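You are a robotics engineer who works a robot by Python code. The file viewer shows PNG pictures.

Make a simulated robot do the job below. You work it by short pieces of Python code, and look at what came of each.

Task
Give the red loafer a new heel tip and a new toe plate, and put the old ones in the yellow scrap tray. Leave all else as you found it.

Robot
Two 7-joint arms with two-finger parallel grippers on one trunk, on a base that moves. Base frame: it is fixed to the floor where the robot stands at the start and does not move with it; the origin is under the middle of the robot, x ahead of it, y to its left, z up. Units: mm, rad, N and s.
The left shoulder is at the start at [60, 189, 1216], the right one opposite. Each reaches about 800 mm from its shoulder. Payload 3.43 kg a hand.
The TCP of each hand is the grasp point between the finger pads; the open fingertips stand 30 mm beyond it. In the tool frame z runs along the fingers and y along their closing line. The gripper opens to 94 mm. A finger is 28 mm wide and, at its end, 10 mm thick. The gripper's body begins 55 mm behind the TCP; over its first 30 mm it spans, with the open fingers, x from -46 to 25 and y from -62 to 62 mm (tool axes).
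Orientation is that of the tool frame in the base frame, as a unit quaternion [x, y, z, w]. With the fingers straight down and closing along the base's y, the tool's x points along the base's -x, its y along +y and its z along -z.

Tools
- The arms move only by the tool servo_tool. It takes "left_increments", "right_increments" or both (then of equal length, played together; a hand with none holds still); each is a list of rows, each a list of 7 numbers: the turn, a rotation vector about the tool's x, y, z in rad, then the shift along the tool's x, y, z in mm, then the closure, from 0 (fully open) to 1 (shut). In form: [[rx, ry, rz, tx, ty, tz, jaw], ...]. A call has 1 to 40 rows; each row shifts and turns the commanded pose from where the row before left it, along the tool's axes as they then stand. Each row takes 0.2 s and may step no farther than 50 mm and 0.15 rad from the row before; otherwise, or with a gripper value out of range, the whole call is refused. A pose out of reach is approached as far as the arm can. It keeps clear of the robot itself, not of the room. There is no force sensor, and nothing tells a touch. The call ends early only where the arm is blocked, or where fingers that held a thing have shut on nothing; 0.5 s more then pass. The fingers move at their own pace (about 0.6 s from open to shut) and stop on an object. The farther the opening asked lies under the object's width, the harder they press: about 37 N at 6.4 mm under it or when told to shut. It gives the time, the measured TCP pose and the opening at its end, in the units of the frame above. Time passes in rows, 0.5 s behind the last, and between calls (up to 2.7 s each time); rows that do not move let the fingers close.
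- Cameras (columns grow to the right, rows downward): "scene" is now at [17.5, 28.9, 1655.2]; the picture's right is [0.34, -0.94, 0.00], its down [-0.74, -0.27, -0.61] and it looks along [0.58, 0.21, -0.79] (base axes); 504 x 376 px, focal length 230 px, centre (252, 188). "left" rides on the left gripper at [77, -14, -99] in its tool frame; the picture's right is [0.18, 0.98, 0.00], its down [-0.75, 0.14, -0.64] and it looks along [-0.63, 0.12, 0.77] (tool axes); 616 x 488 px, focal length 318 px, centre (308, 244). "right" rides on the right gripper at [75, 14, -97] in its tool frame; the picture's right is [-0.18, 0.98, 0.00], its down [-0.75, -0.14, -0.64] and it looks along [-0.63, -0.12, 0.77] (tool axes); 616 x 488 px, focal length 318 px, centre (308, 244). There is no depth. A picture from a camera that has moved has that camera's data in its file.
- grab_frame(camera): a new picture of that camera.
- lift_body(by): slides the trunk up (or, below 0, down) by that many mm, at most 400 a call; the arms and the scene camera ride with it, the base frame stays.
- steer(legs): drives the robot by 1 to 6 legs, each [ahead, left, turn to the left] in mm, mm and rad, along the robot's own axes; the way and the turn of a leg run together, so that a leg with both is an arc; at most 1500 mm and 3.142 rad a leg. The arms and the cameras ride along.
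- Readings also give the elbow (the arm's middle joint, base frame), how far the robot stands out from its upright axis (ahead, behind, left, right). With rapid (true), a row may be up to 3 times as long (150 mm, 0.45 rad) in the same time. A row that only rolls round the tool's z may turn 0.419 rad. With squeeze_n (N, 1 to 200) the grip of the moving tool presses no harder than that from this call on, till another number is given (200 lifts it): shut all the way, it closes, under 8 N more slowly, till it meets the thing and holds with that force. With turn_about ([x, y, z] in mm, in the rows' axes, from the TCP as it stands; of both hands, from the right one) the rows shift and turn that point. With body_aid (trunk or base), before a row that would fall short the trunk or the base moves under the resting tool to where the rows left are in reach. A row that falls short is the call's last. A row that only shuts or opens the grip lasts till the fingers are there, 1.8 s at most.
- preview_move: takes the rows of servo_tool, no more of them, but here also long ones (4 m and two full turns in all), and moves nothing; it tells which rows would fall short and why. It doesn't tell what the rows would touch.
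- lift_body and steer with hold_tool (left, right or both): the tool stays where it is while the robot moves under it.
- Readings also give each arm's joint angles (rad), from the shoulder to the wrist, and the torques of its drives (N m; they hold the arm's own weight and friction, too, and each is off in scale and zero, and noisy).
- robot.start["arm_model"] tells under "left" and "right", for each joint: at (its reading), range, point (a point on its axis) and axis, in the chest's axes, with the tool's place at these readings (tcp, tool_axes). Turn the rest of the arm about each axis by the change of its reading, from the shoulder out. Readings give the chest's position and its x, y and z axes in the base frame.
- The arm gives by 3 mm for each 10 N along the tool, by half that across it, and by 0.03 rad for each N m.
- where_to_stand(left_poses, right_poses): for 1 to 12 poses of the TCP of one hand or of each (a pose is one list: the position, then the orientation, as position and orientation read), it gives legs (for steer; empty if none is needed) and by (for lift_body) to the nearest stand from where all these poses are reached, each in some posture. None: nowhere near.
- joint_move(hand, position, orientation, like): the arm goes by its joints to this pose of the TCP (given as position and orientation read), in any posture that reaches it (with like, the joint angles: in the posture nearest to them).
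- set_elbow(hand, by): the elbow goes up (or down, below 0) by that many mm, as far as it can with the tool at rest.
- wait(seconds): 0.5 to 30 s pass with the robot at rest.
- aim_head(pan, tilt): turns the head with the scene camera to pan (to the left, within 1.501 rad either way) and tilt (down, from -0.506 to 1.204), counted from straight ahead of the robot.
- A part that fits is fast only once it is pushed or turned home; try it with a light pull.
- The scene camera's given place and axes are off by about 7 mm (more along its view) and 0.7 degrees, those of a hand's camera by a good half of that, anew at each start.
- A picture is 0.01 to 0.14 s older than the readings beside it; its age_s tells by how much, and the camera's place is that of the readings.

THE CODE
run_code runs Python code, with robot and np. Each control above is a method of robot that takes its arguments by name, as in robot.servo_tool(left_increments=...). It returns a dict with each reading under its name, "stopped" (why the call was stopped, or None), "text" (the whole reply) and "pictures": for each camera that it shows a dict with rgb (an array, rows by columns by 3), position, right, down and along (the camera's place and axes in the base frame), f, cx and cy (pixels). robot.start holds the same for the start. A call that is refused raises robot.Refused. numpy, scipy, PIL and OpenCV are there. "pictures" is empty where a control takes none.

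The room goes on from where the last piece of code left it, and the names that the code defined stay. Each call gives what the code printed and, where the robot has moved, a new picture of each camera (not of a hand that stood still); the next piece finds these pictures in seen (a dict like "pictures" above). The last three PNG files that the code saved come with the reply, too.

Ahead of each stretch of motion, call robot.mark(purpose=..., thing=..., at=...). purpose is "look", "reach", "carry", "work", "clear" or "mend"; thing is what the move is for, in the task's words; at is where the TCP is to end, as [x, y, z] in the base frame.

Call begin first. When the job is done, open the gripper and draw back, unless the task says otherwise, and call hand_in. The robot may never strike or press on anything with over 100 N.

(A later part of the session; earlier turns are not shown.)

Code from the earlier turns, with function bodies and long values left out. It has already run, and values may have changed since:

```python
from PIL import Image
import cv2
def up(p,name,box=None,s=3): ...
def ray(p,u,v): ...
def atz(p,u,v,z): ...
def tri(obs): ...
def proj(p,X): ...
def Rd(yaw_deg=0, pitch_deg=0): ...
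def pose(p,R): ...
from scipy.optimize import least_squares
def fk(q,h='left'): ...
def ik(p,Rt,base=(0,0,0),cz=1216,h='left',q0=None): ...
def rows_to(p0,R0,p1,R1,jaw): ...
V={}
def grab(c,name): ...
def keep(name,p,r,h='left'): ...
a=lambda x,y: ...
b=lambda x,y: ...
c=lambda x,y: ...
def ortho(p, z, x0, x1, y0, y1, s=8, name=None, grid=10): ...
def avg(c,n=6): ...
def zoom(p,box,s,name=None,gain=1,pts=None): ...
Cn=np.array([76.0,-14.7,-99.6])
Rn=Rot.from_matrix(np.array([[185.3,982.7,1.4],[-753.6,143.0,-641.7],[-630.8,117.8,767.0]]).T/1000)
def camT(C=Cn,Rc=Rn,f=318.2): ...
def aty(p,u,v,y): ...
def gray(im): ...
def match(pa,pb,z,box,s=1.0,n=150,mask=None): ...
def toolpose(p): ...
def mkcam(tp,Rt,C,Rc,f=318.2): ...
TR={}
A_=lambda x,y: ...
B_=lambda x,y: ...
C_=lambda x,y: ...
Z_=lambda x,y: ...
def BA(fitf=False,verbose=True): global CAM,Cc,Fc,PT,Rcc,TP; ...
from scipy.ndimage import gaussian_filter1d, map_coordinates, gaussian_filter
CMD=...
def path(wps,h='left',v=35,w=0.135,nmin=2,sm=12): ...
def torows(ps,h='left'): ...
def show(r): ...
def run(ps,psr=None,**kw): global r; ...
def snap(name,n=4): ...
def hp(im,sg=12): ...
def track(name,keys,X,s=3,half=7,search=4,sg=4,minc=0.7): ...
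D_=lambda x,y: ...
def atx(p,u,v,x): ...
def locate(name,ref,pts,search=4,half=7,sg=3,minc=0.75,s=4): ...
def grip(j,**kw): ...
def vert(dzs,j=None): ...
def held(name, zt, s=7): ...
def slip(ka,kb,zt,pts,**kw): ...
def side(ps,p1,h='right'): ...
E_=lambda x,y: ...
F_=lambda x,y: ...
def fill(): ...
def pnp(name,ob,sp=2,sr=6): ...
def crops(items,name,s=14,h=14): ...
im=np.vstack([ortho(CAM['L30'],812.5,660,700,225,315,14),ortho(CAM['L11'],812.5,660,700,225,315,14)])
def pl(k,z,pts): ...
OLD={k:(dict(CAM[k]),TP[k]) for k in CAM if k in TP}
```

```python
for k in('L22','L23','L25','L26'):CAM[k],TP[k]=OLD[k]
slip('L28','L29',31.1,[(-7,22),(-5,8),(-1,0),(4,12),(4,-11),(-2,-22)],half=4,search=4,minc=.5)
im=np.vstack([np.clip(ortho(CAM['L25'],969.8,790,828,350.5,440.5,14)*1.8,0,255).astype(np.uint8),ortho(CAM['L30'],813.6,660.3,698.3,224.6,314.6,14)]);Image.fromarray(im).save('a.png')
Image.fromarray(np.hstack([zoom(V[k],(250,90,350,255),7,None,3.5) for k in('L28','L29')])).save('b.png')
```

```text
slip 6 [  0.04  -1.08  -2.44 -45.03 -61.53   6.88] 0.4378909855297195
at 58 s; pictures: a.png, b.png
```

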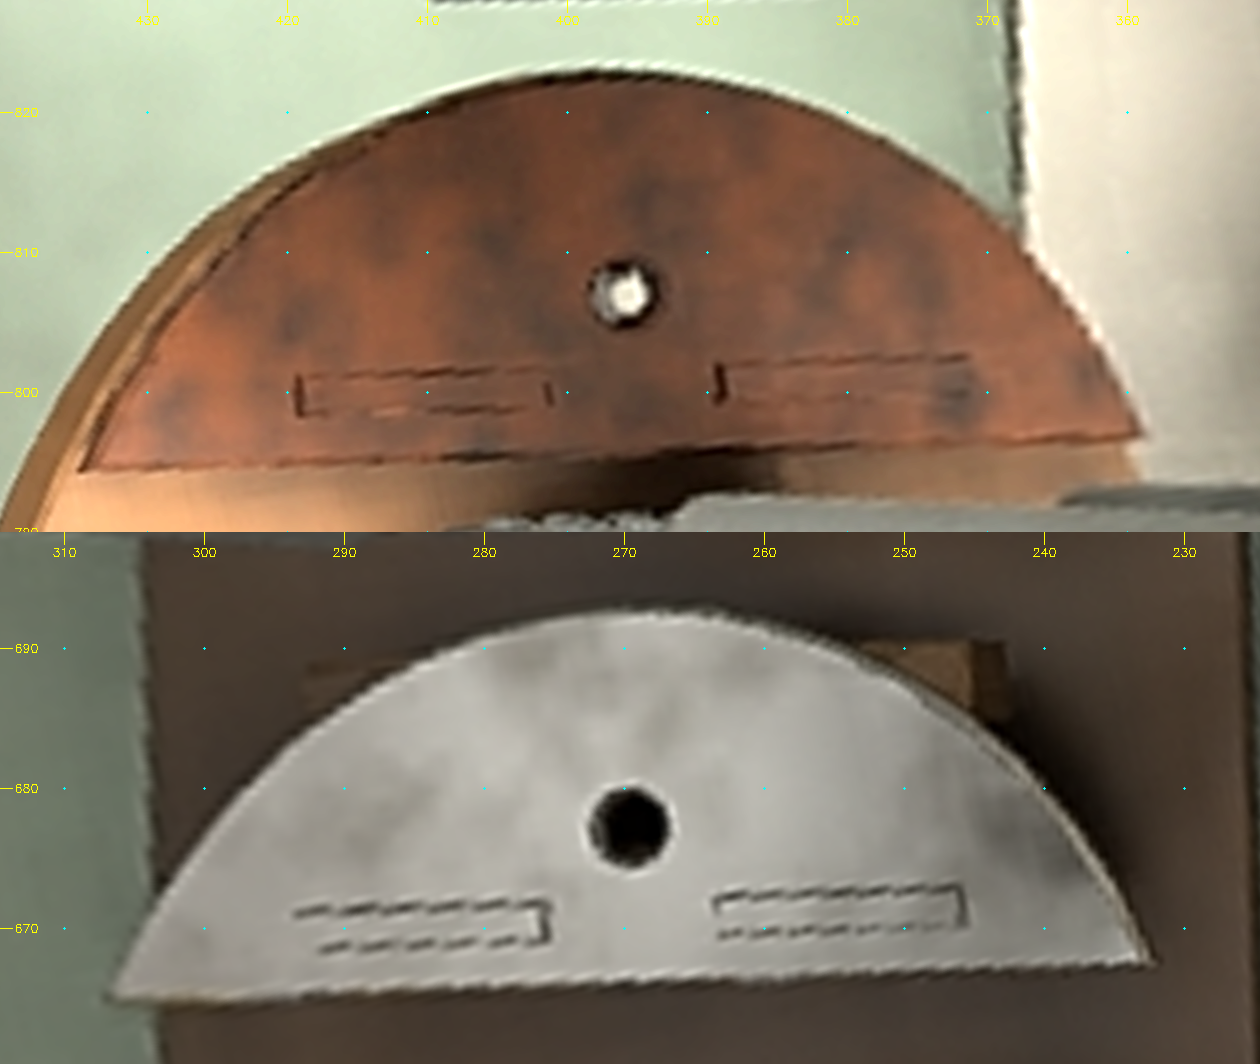

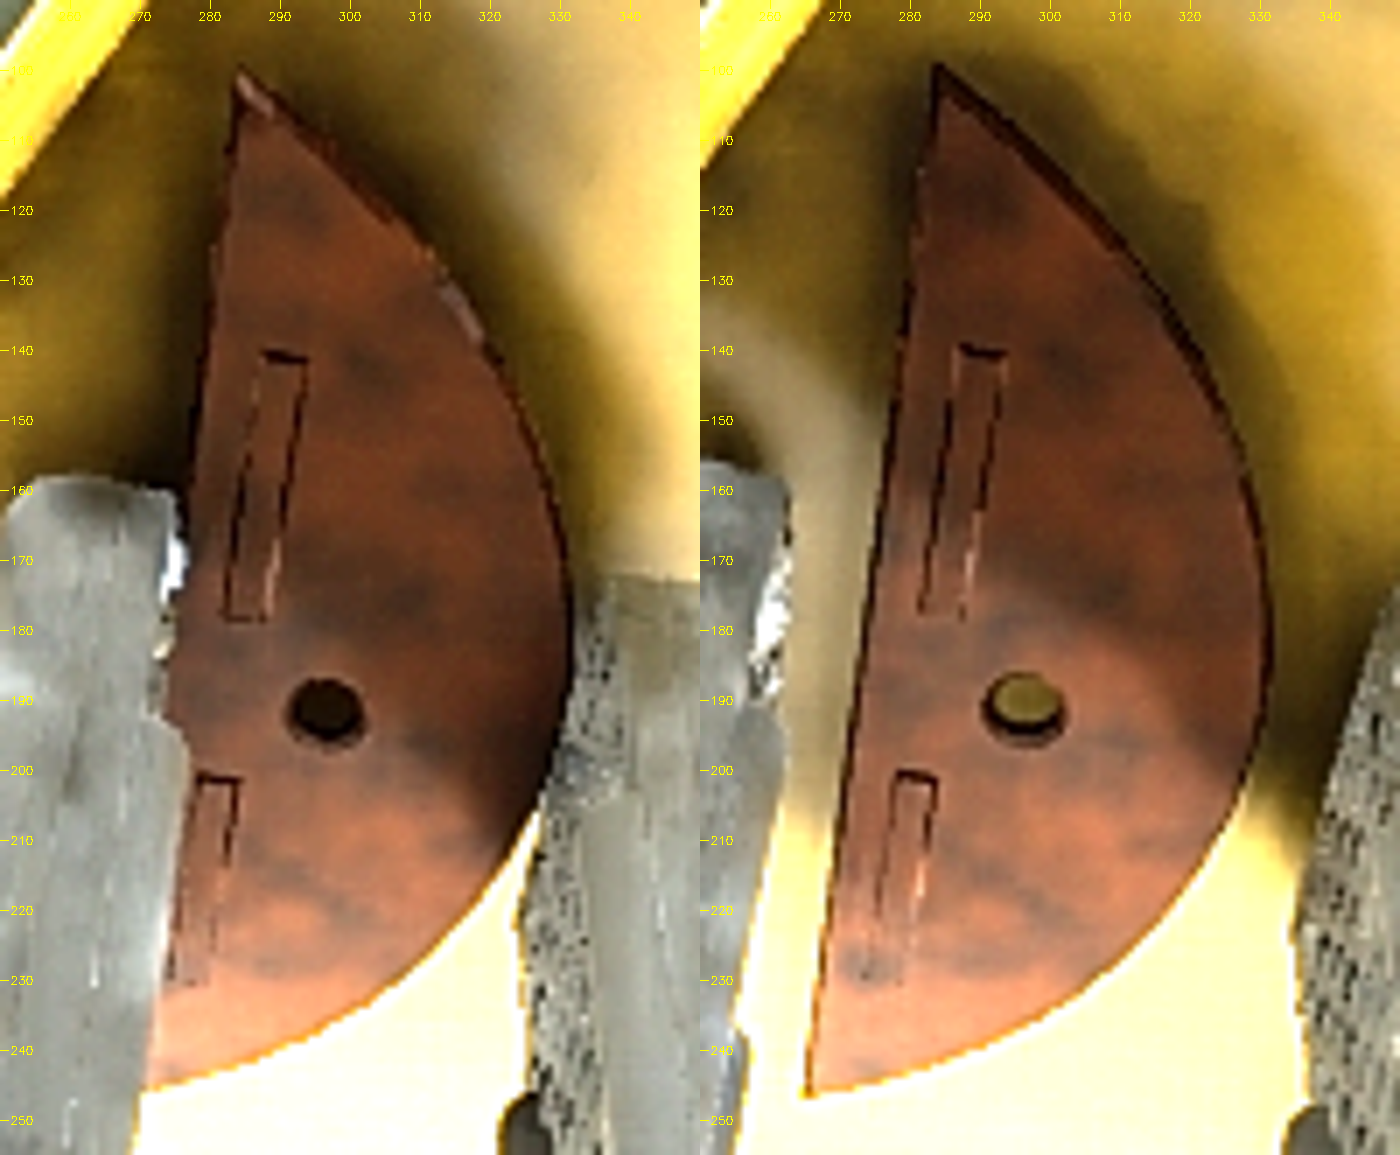

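```python
robot.mark(purpose="reach",thing="new toe plate",at=[679.4,269.5,844.7])
run(path([([681.0,270.9,843.6],Rd(91.9),.62)],v=8));snap('L31')
NP=[PT[n] for n in('hole','rib1','rib2','rib3','nt_r','nt_l','mat_fr')]
ob=locate('L31','L30',NP,half=4,search=3,sg=3,minc=.7)
for X,u in ob:print(X,proj(CAM['L31'],X)-u)
im=np.vstack([ortho(CAM[k],813.6,660.3,698.3,224.6,314.6,14) for k in('L30','L31')]);Image.fromarray(im).save('a.png')
```

```text
t 59.3 stopped None pos [679.3, 269.4, 843.0] cmd [681.  270.9 843.6] roterr [ 2.78  2.87 -0.66] open 37.5
  q [0.033, 1.213, 0.607, 1.121, -0.021, 0.202, 1.593] tq [0.16, -16.91, -5.2, -2.01, -0.05, -0.14, 0.06] chest [237.8, 68.6, 1324.7]
L31 6 tcp [679.75 269.08 843.46] corr [-0.95  0.18 -0.14  0.04 -0.16  0.48] rot vs cmd [ 3.04  4.01 -1.17] px 3.500384729516128
[677.17 269.54 813.67] [-0.08  0.12]
[670.27 245.44 813.74] [ 0.57 -3.5 ]
[672.3  263.41 814.02] [0.03 0.05]
[669.14 275.26 813.76] [ 0.02 -0.19]
[667.63 233.19 813.32] [-0.08  0.16]
[705.35 229.25 801.44] [-0.11  0.11]
at 59 s; pictures: scene, left, a.png
```

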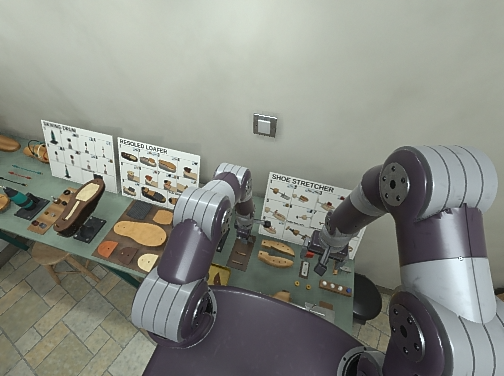

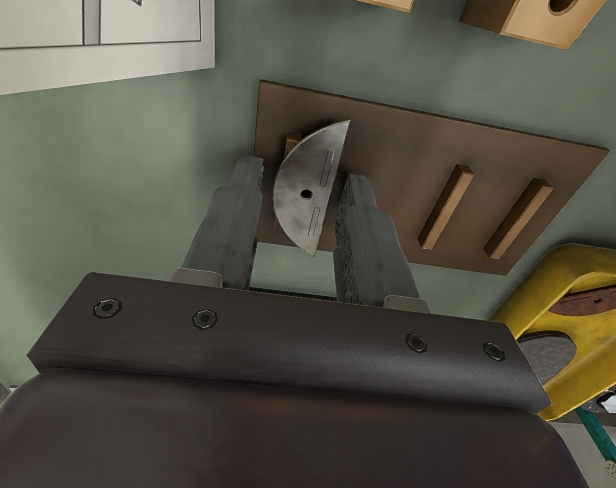

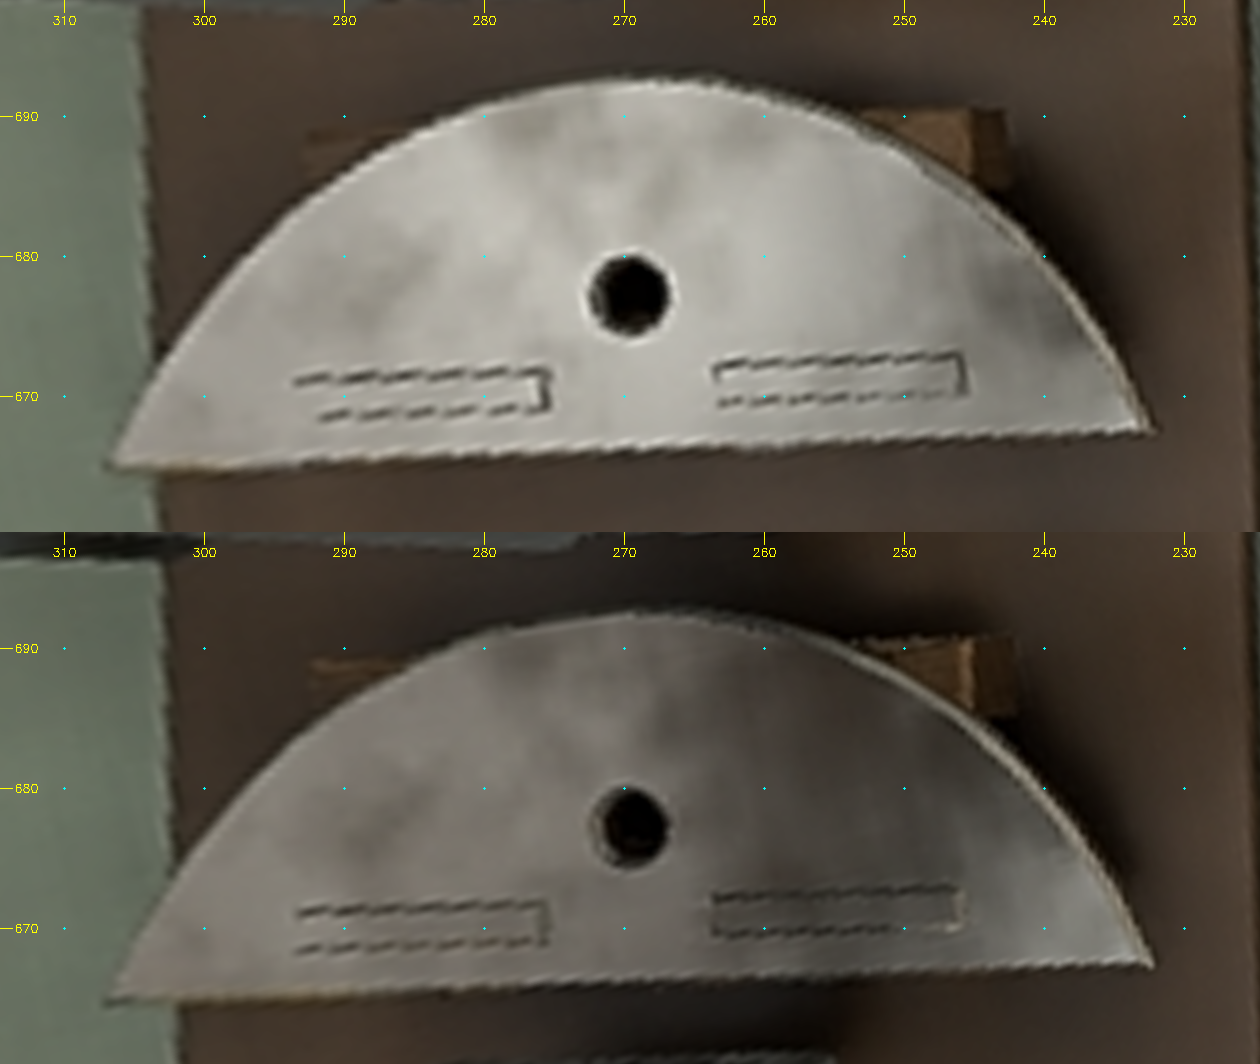

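```python
NP=[PT[n] for n in('hole','rib2','rib3','nt_r','mat_fr','mat_nr')]
run(vert([1.3]));snap('L32')
ob=locate('L32','L31',NP[:5],half=4,search=3,sg=3,minc=.7)
```

```text
t 59.8 stopped None pos [677.7, 269.7, 845.2] cmd [681.  270.9 844.9] roterr [ 2.83  0.05 -0.66] open 37.5
  q [0.033, 1.208, 0.609, 1.124, -0.021, 0.201, 1.593] tq [0.43, -16.22, -5.32, -1.84, 0.09, -0.07, 0.06] chest [237.8, 68.5, 1324.8]
L32 5 tcp [679.6  268.85 844.85] corr [-0.13  0.02 -0.24  0.2   0.16 -0.21] rot vs cmd [ 4.97  1.4  -1.58] px 0.35228092963194513
at 60 s; pictures: scene
```

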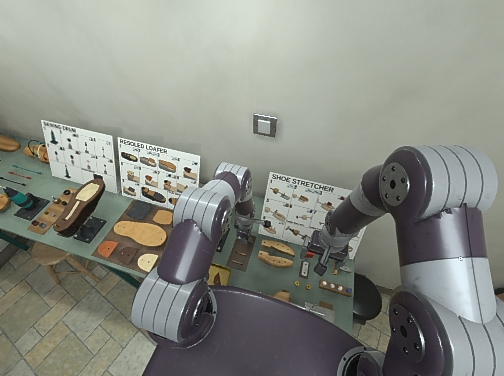

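```python
grip(1.0);snap('L33')
ob=locate('L33','L32',NP[:5],half=4,search=3,sg=3,minc=.7)
def heldT(name,zt,yaw=90,s=14):
    c=dict(mkcam(np.zeros(3),Rd(yaw),Cc,Rcc,Fc),rgb=V[name]['rgb']);return ortho(c,-zt,-19,19,-45,45,s)
Image.fromarray(np.clip(np.vstack([heldT('L33',31.3)*1.3,heldT('L27',30.75,-90)*1.8]),0,255).astype(np.uint8)).save('a.png')
```

```text
t 60.4 stopped None pos [677.6, 269.7, 845.2] cmd [681.  270.9 844.9] roterr [ 2.78  2.87 -0.66] open 26.1
  q [0.033, 1.208, 0.609, 1.124, -0.019, 0.202, 1.59] tq [0.6, -16.17, -5.26, -2.2, 0.0, -0.06, 0.04] chest [237.8, 68.5, 1324.7]
L33 5 tcp [679.52 268.82 844.86] corr [-0.06  0.   -0.24  0.04  0.    0.27] rot vs cmd [ 4.59  3.27 -0.99] px 0.10380855529757582
at 60 s; pictures: scene, left, a.png
```

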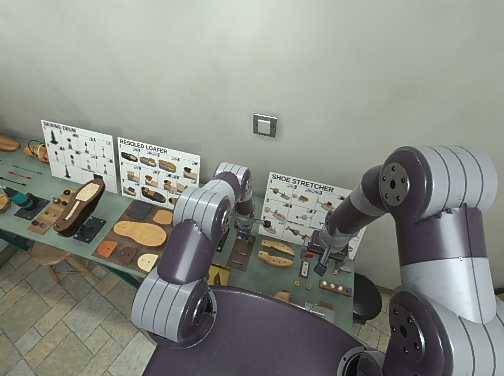

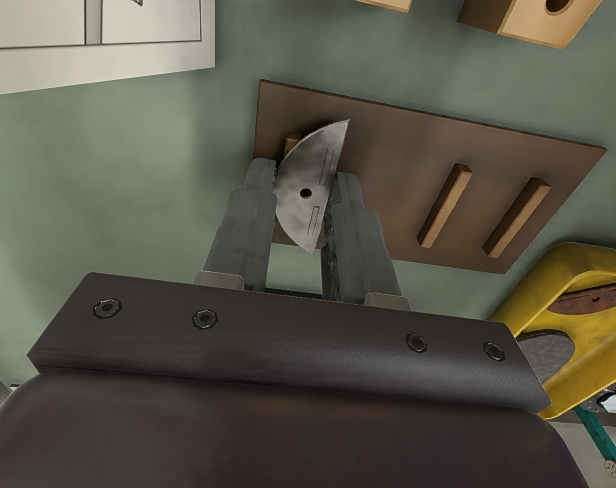

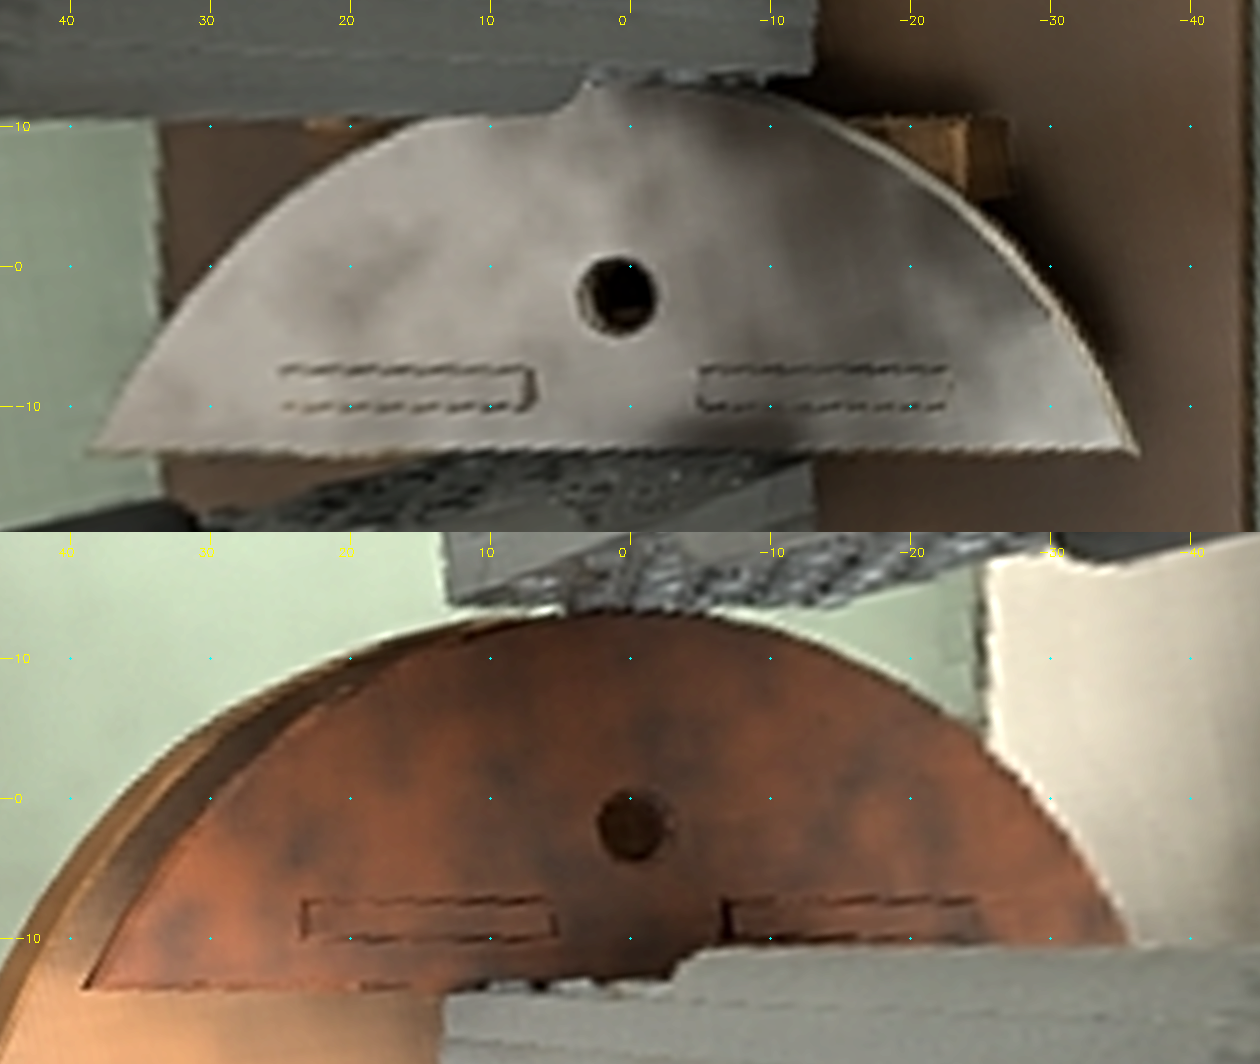

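```python
print('poster top',aty(V['S8'],270.2,171.8,226))
ps=path([([681,271,1010],Rd(91.9),1),([705,335,1035],Rd(91.9),1),([767,385,1026],Rd(91.9),1)],v=32,sm=14)
pv=robot.preview_move(left_increments=torows(ps))['text'];print(len(ps),pv)
if pv.startswith('every'):
    robot.mark(purpose="carry",thing="new toe plate to the red loafer's toe",at=[809.1,395,1001])
    run(ps);snap('L34')
    zoom(V['L34'],(170,70,400,270),5,'a.png',1.3)
    Image.fromarray(np.clip(np.vstack([heldT('L33',31.3)*1.3,heldT('L34',31.3)*1.3]),0,255).astype(np.uint8)).save('b.png')
```

```text
poster top [ 815.93  226.   1122.45]
12 every row is in reach
t 63.2 stopped None pos [765.0, 384.2, 1027.3] cmd [ 767.  385. 1026.] roterr [-0.05  2.83 -0.66] open 26.1
  q [0.267, 0.929, 0.403, 1.138, -0.005, 0.67, 1.342] tq [0.38, -18.68, -7.06, -4.11, -0.05, -0.09, 0.11] chest [239.0, 69.0, 1325.4]
at 63 s; pictures: scene, left, a.png, b.png
```

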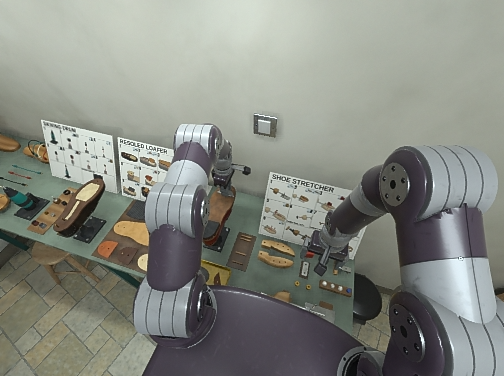

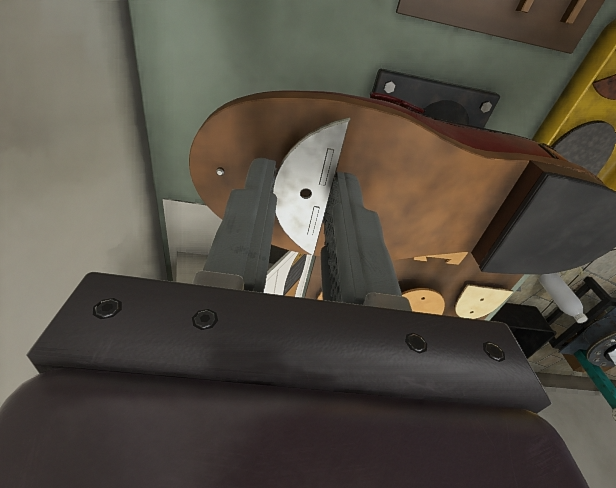

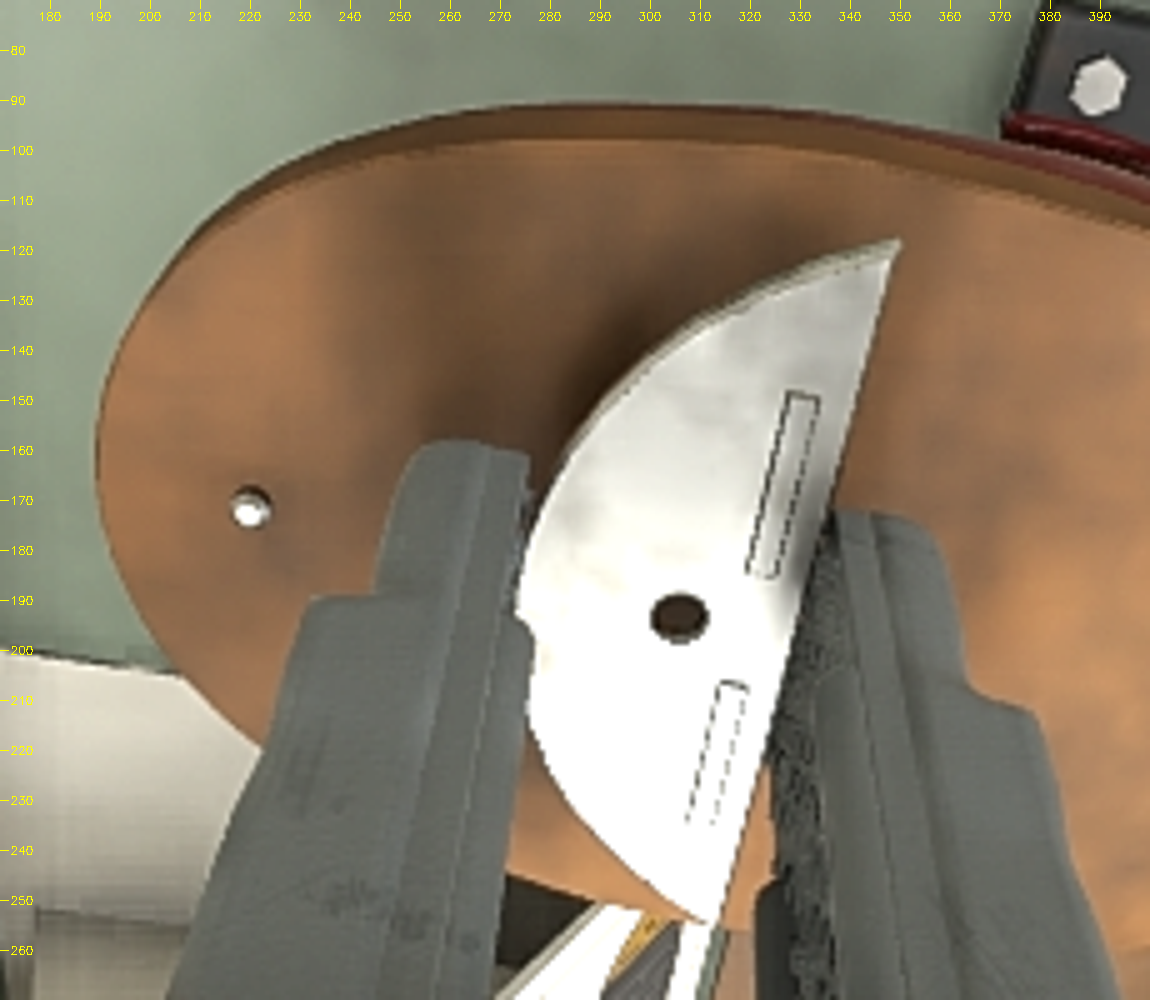

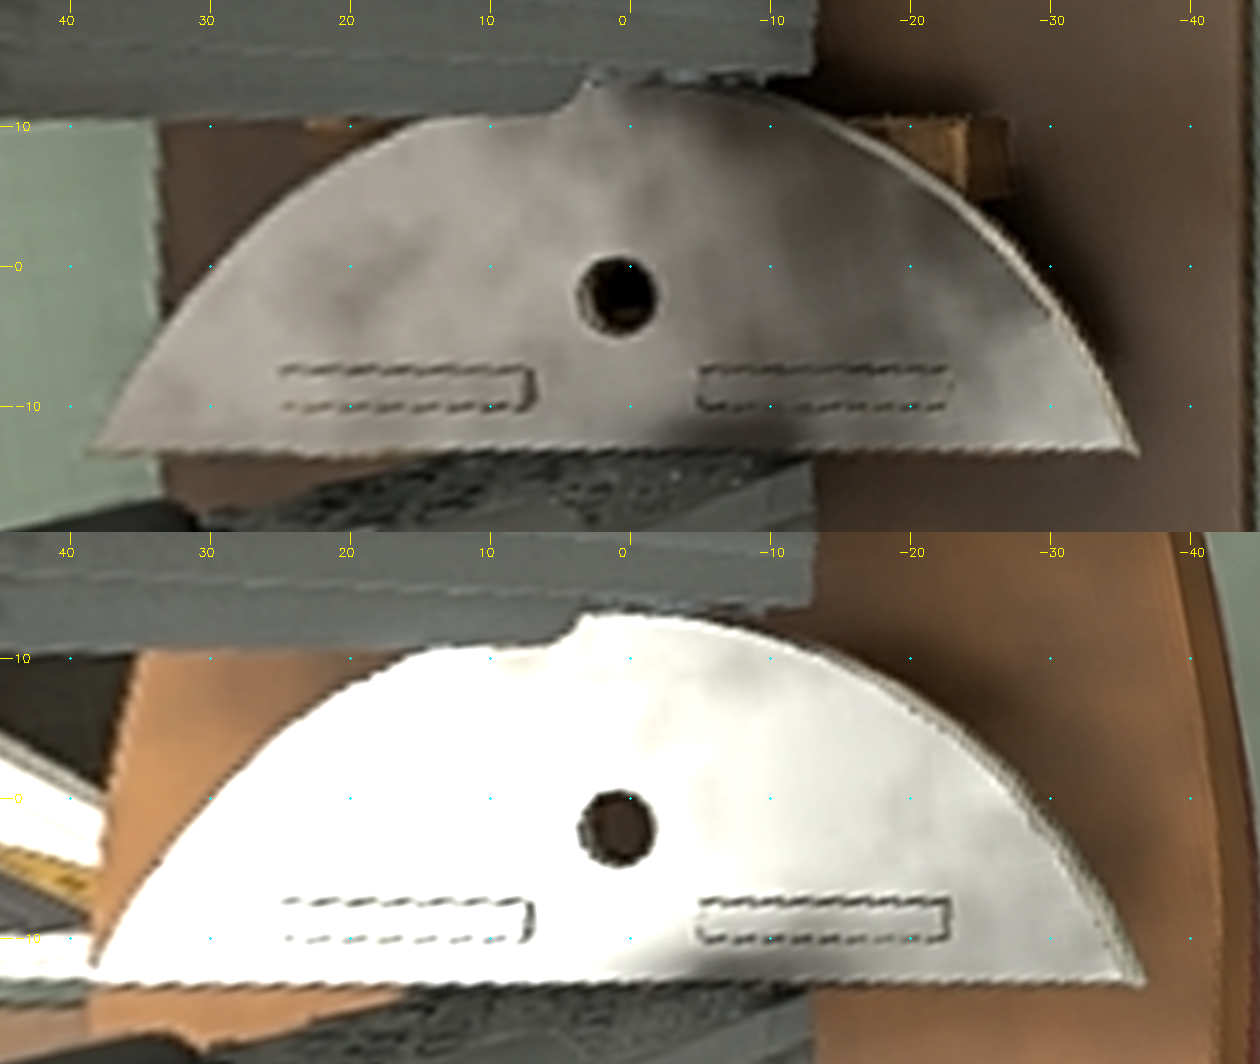

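```python
pin=atz(CAM['L34'],219.7,172.6,969.7);print('pin top',pin,'base',atz(CAM['L34'],220.3,170.6,967.3),TP['L34'][0])
A=ortho(CAM['L34'],967.3,785,830,345,435,13);B=ortho(CAM['L27'],967.3,785,830,345,435,13)
ps=path([([806,395,1018],Rd(91.9),1),([810.3,395.7,1006],Rd(91.9),1)],v=14,sm=5)
run(ps);snap('L35')
C=ortho(CAM['L35'],967.3,785,830,345,435,13)
Image.fromarray(np.clip(np.vstack([A,C])*1.3,0,255).astype(np.uint8)).save('a.png');print(TP['L35'][0])
zoom(V['L35'],(240,85,420,265),6,'b.png',1.2)
```

```text
pin top [809.07 397.11 969.7 ] base [809.23 397.19 967.3 ] [ 766.55  384.1  1026.67]
t 64.6 stopped None pos [806.5, 397.6, 1007.1] cmd [ 810.3  395.7 1006. ] roterr [ 2.78  2.87 -0.66] open 26.1
  q [0.269, 1.164, 0.274, 0.89, -0.005, 0.813, 1.342] tq [0.38, -20.12, -7.63, -4.73, -0.02, -0.13, 0.03] chest [239.1, 68.9, 1325.3]
[ 807.7   396.39 1007.65]
at 65 s; pictures: scene, left, a.png, b.png
```

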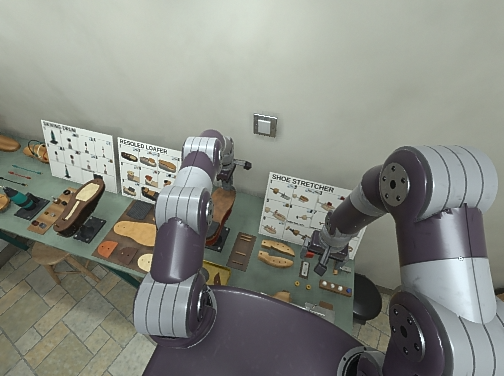

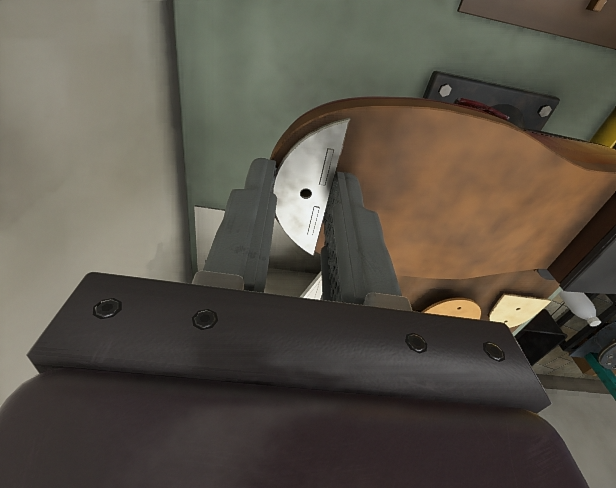

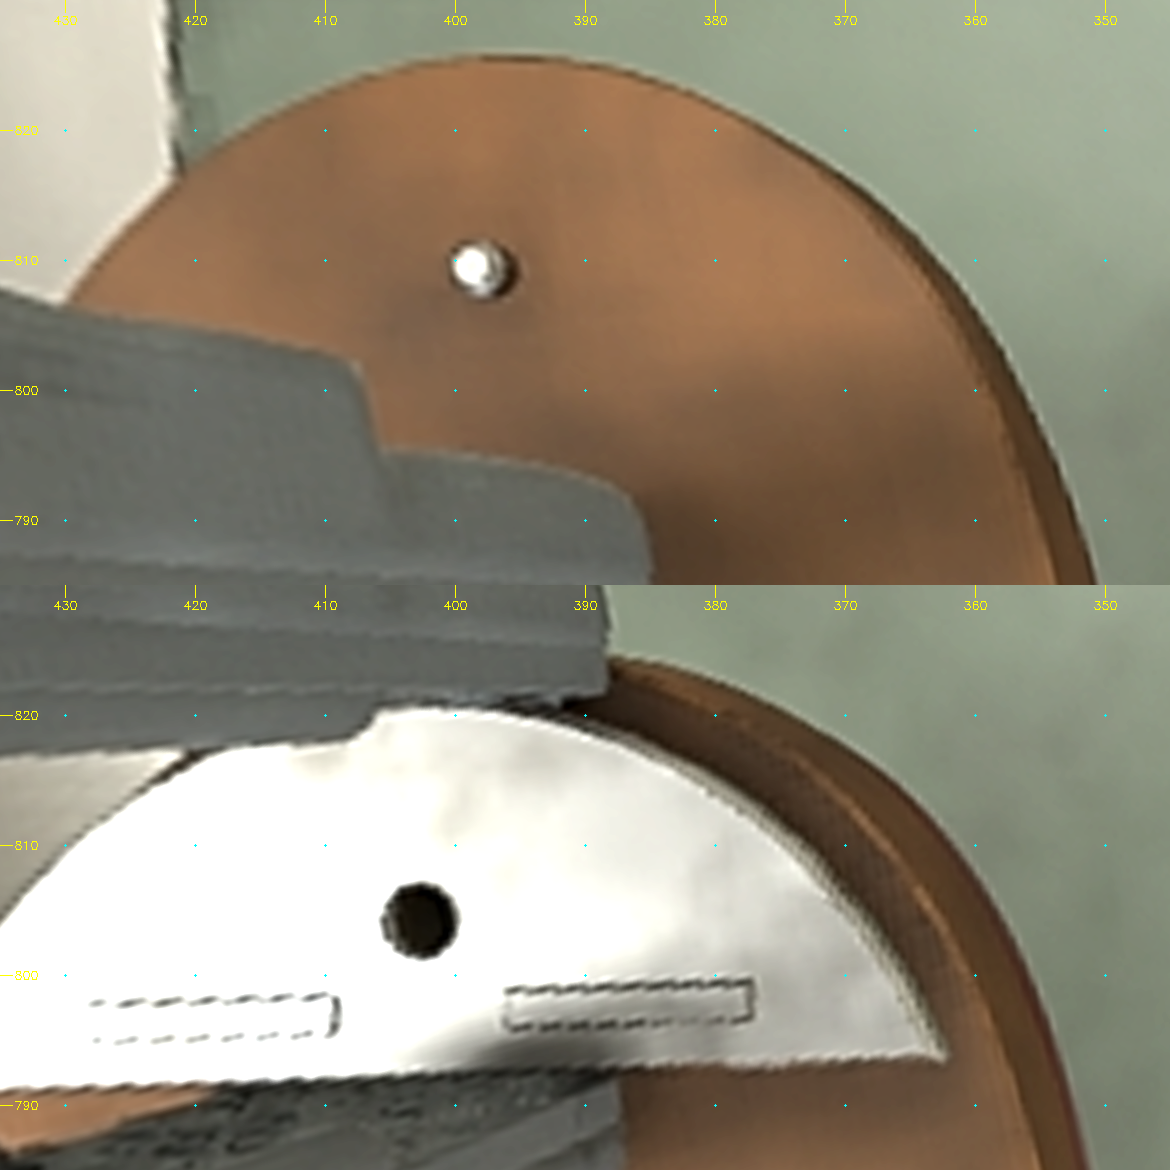

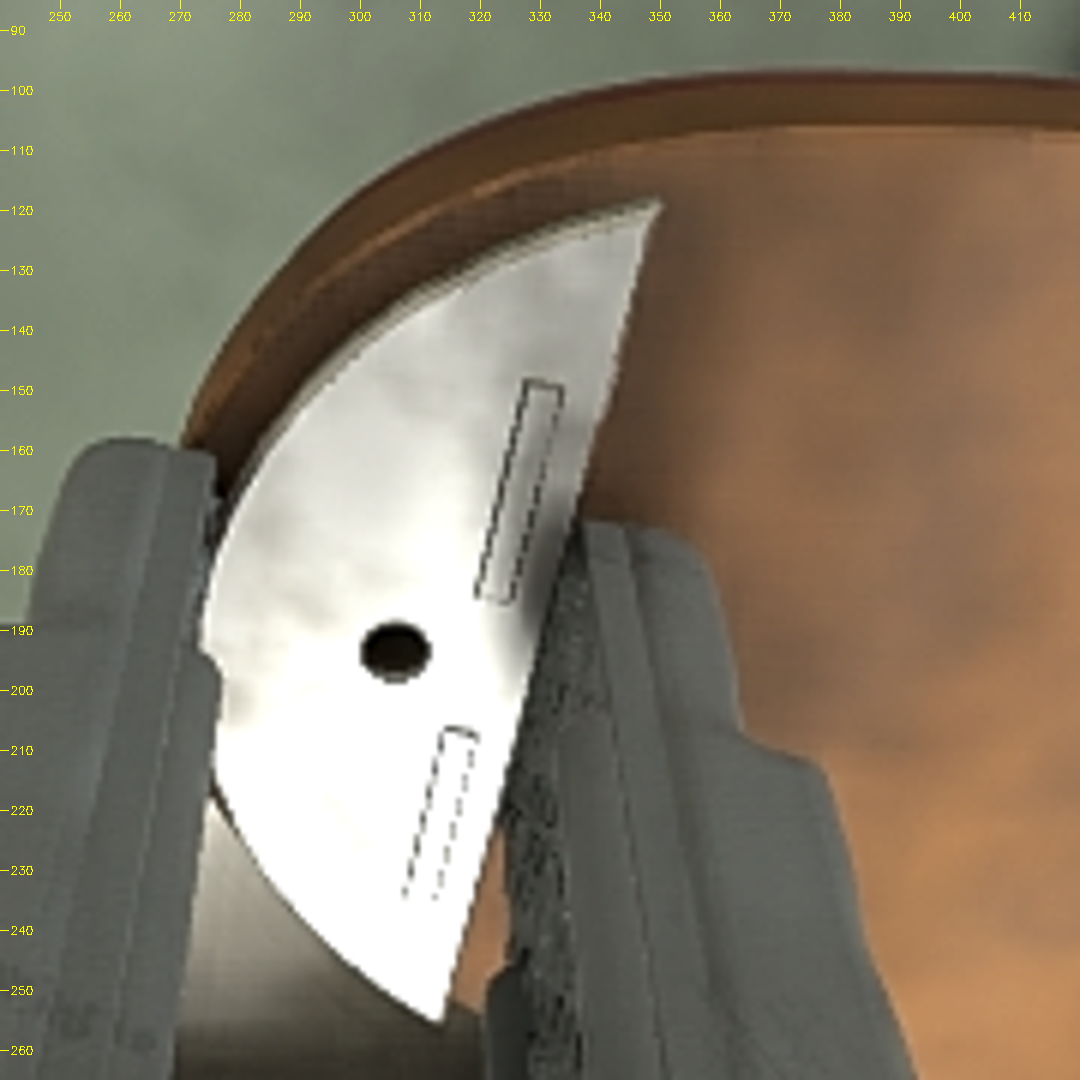

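```python
Image.fromarray(np.clip(np.hstack([ortho(CAM[k],967.3,690,835,335,455,6) for k in('L34','L35')])*1.3,0,255).astype(np.uint8)).save('a.png')
```

```text
at 65 s; pictures: a.png
```

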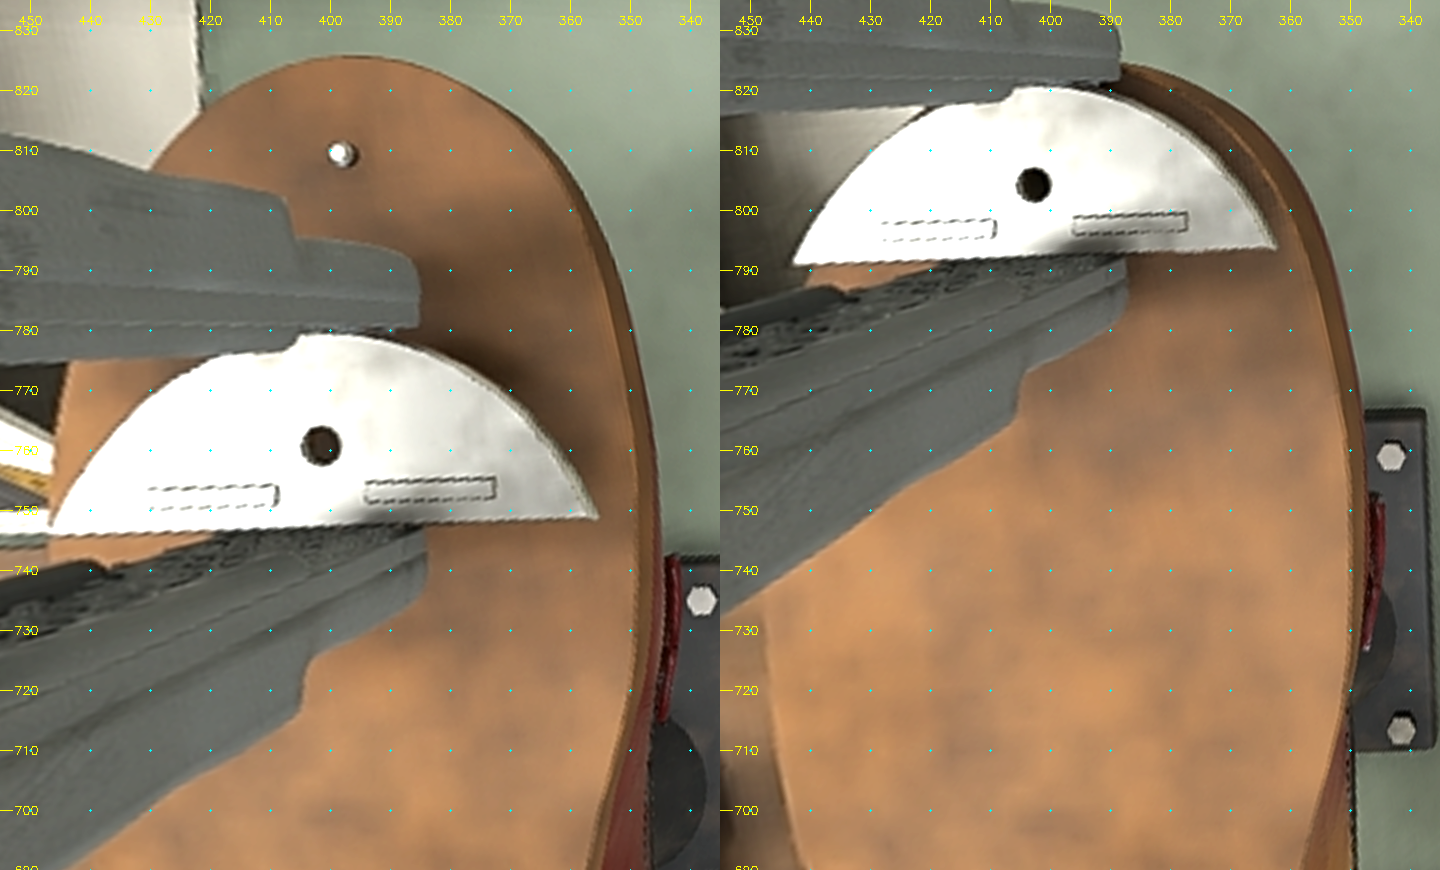

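```python
from scipy.interpolate import splprep,splev
k0=np.array([(705,353.3),(720,350.2),(735,348.5),(750,348.5),(765,349.8),(780,352.5),(790,355.3),(800,358.8),(808,363.2),(815,369.5),(820,376.5),(823.5,384.5)])
tck,_=splprep(k0.T,s=0.5);uu=np.linspace(0,1,45);E0=np.array(splev(uu,tck)).T;Tn=np.array(splev(uu,tck,der=1)).T;Tn/=np.linalg.norm(Tn,axis=1)[:,None];Nn=np.c_[Tn[:,1],-Tn[:,0]]
def edges(c,E,rng=1.6,z=967.3):
    g=np.log(np.array(c['rgb'],float)[...,0]+10);ts=np.arange(-rng-1,rng+1.01,.05);out=[]
    for e,t,n in zip(E,Tn,Nn):
        Q=e+ts[:,None,None]*n+np.linspace(-1.2,1.2,7)[None,:,None]*t;uv=proj(c,np.concatenate([Q,np.full(Q.shape[:2]+(1,),z)],-1))-.5
        pr=gaussian_filter1d(map_coordinates(g,[uv[...,1],uv[...,0]],order=1).mean(1),5,order=1)[20:-20];i=pr.argmin();out.append(ts[20:-20][i])
    return np.array(out)
d=edges(CAM['L34'],E0);print(d);E1=E0+Nn*d[:,None]
def align(name,init=(0,0)):
    c=CAM[name];sh=np.array(init,float)
    for it in range(3):
        d=edges(c,E1+sh,rng=1.3)+Nn@sh
        rel=E1-pinb[:2];J=np.c_[Nn,(Nn[:,1]*rel[:,0]-Nn[:,0]*rel[:,1])/1000]
        sl=least_squares(lambda x:np.r_[(J@x-d)/.1,x[2]/2],np.r_[sh,0],loss='soft_l1');sh=sl.x[:2]
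    tp,Rt=TP[name];hole=tp+(Rt*Rd(90).inv()).apply([-2.1,0.9,-33.8])
    print(name,'shift',sl.x,'res',np.median(np.abs(sl.fun))*.1,'hole',hole,'pin',pinb[:2]+sh,'need',pinb[:2]+sh-hole[:2]);return d
pinb=np.array([809.2,397.15,967.3])
print(align('L35',(-1,1)))
```

```text
[-0.1  -0.45 -0.25  0.25 -0.1   0.4   0.4   0.45 -0.3  -0.4  -0.65 -0.1  -0.15 -0.25 -0.3  -0.25 -0.15 -0.1  -0.1  -0.15 -0.2  -0.35 -0.25 -0.3  -0.3  -0.3
 -0.2  -0.    0.1   0.1   0.2   0.2   0.3   0.25  0.25  0.25  0.2   0.15  0.1  -0.25 -0.5  -0.55 -0.5  -0.4  -0.25]
L35 shift [ 0.22  1.91 15.26] res 0.1056724231510966 hole [805.42 397.32 973.87] pin [809.42 399.06] need [4.   1.73]
[-0.69 -0.2  -0.26 -0.61 -0.17 -0.17 -1.03 -0.88 -0.29 -0.44 -0.29 -0.95 -1.05 -0.95 -1.   -1.6  -1.05 -1.1  -1.15 -1.1  -1.15 -1.15 -1.14 -1.19 -1.19 -1.13
 -1.12 -1.17 -1.21 -1.15 -1.24 -1.17 -1.3  -1.22 -1.24 -1.3  -1.3  -1.34 -1.27 -0.83 -0.69  0.47  0.34  0.21 -1.77]
at 65 s; pictures: none, as the robot has not moved
```

```python
def align(name,init=(0,0)):
    c=CAM[name];sh=np.array(init,float);m=(E1[:,0]>750)&(E1[:,0]<817)
    for it in range(3):
        d=edges(c,E1+sh,rng=1.3)+Nn@sh
        sl=least_squares(lambda x:((Nn@x-d)/.1)[m],sh,loss='soft_l1');sh=sl.x
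    tp,Rt=TP[name];hole=tp+(Rt*Rd(90).inv()).apply([-2.1,0.9,-33.8])
    print(name,'shift',sl.x,'res',np.median(np.abs(sl.fun))*.1,'hole',hole,'pin',pinb[:2]+sh,'need',pinb[:2]+sh-hole[:2])
align('L35',(-1,1))
p=CMD['left'][0]
run([(p+[1.6,.4,-1],Rd(91.9),1.0),(p+[3.0,.8,-2.2],Rd(91.9),1.0),(p+[3.1,.8,-3.2],Rd(91.9),1.0)]);snap('L36');align('L36',(-.5,.5))
zoom(V['L36'],(240,85,420,265),6,'b.png',1.1);zoom(V['L36'],(290,178,322,210),20,'a.png',1.1)
```

```text
L35 shift [-0.7   1.04] res 0.03834842675433159 hole [805.42 397.32 973.87] pin [808.5  398.19] need [3.08 0.87]
t 65.6 stopped None pos [811.3, 397.7, 1003.7] cmd [ 813.4  396.5 1002.8] roterr [ 2.78  2.87 -0.66] open 26.1
  q [0.267, 1.192, 0.26, 0.862, -0.005, 0.827, 1.344] tq [-0.14, -19.77, -7.97, -5.23, -0.02, -0.08, 0.07] chest [238.9, 68.8, 1325.4]
L36 shift [-2.27  0.21] res 0.3045548671462609 hole [809.78 397.51 969.3 ] pin [806.93 397.36] need [-2.85 -0.15]
at 66 s; pictures: scene, left, b.png, a.png
```

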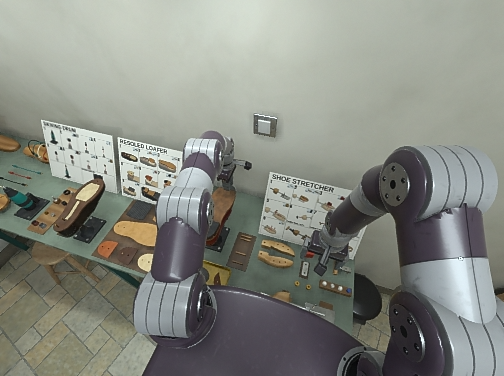

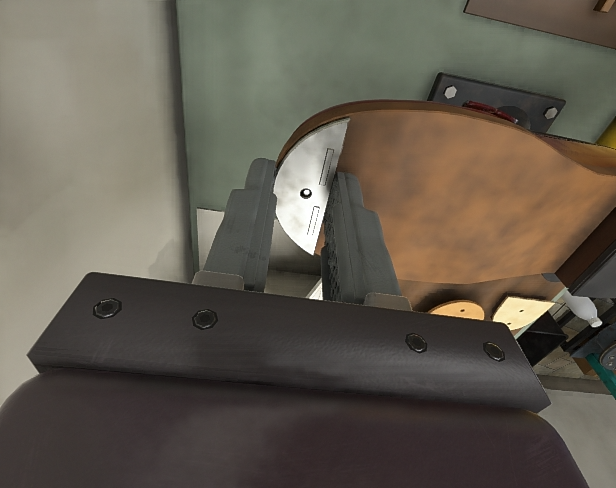

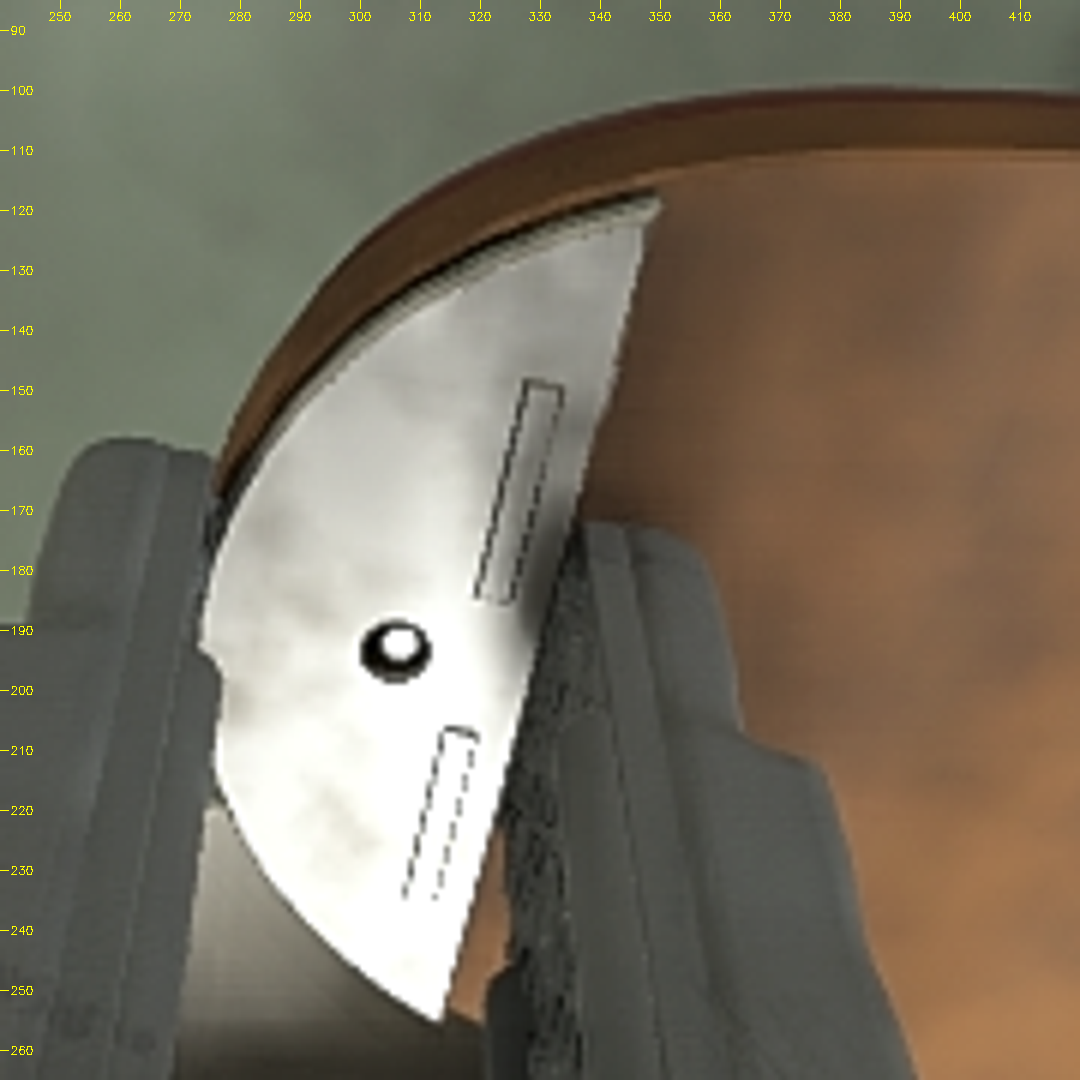

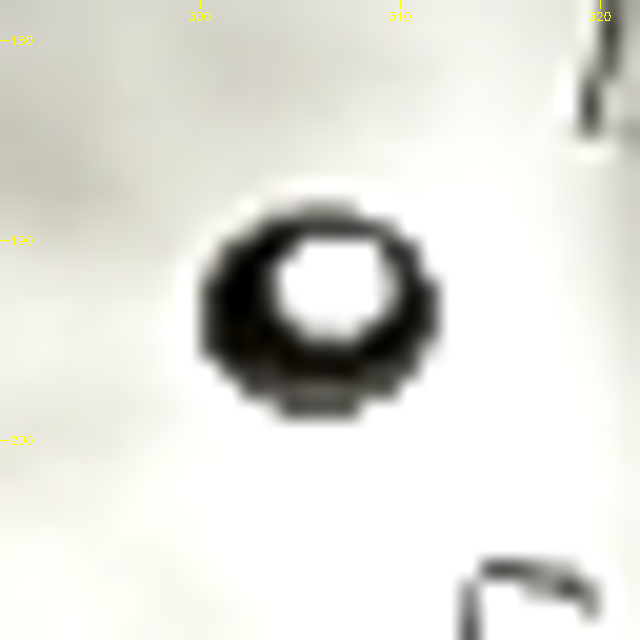

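```python
robot.mark(purpose="work",thing="new toe plate",at=[811,397.5,1001])
p=CMD['left'][0]+[-.3,.4,0]
run([(p+[0,0,z],Rd(91.9),1.0) for z in(-1,-2.2,-3.6,-5,-6.5)]);snap('L37')
zoom(V['L37'],(240,85,420,265),6,'b.png',1.1);zoom(V['L37'],(290,178,322,210),20,'a.png',1.0)
```

```text
t 66.6 stopped None pos [812.4, 397.9, 1000.6] cmd [813.1 396.9 996.3] roterr [ 2.78  2.87 -0.66] open 26.4
  q [0.267, 1.208, 0.257, 0.85, -0.007, 0.827, 1.344] tq [-1.58, -16.75, -6.55, -4.52, 0.58, -0.38, 0.06] chest [236.6, 68.8, 1326.0]
at 67 s; pictures: scene, left, b.png, a.png
```

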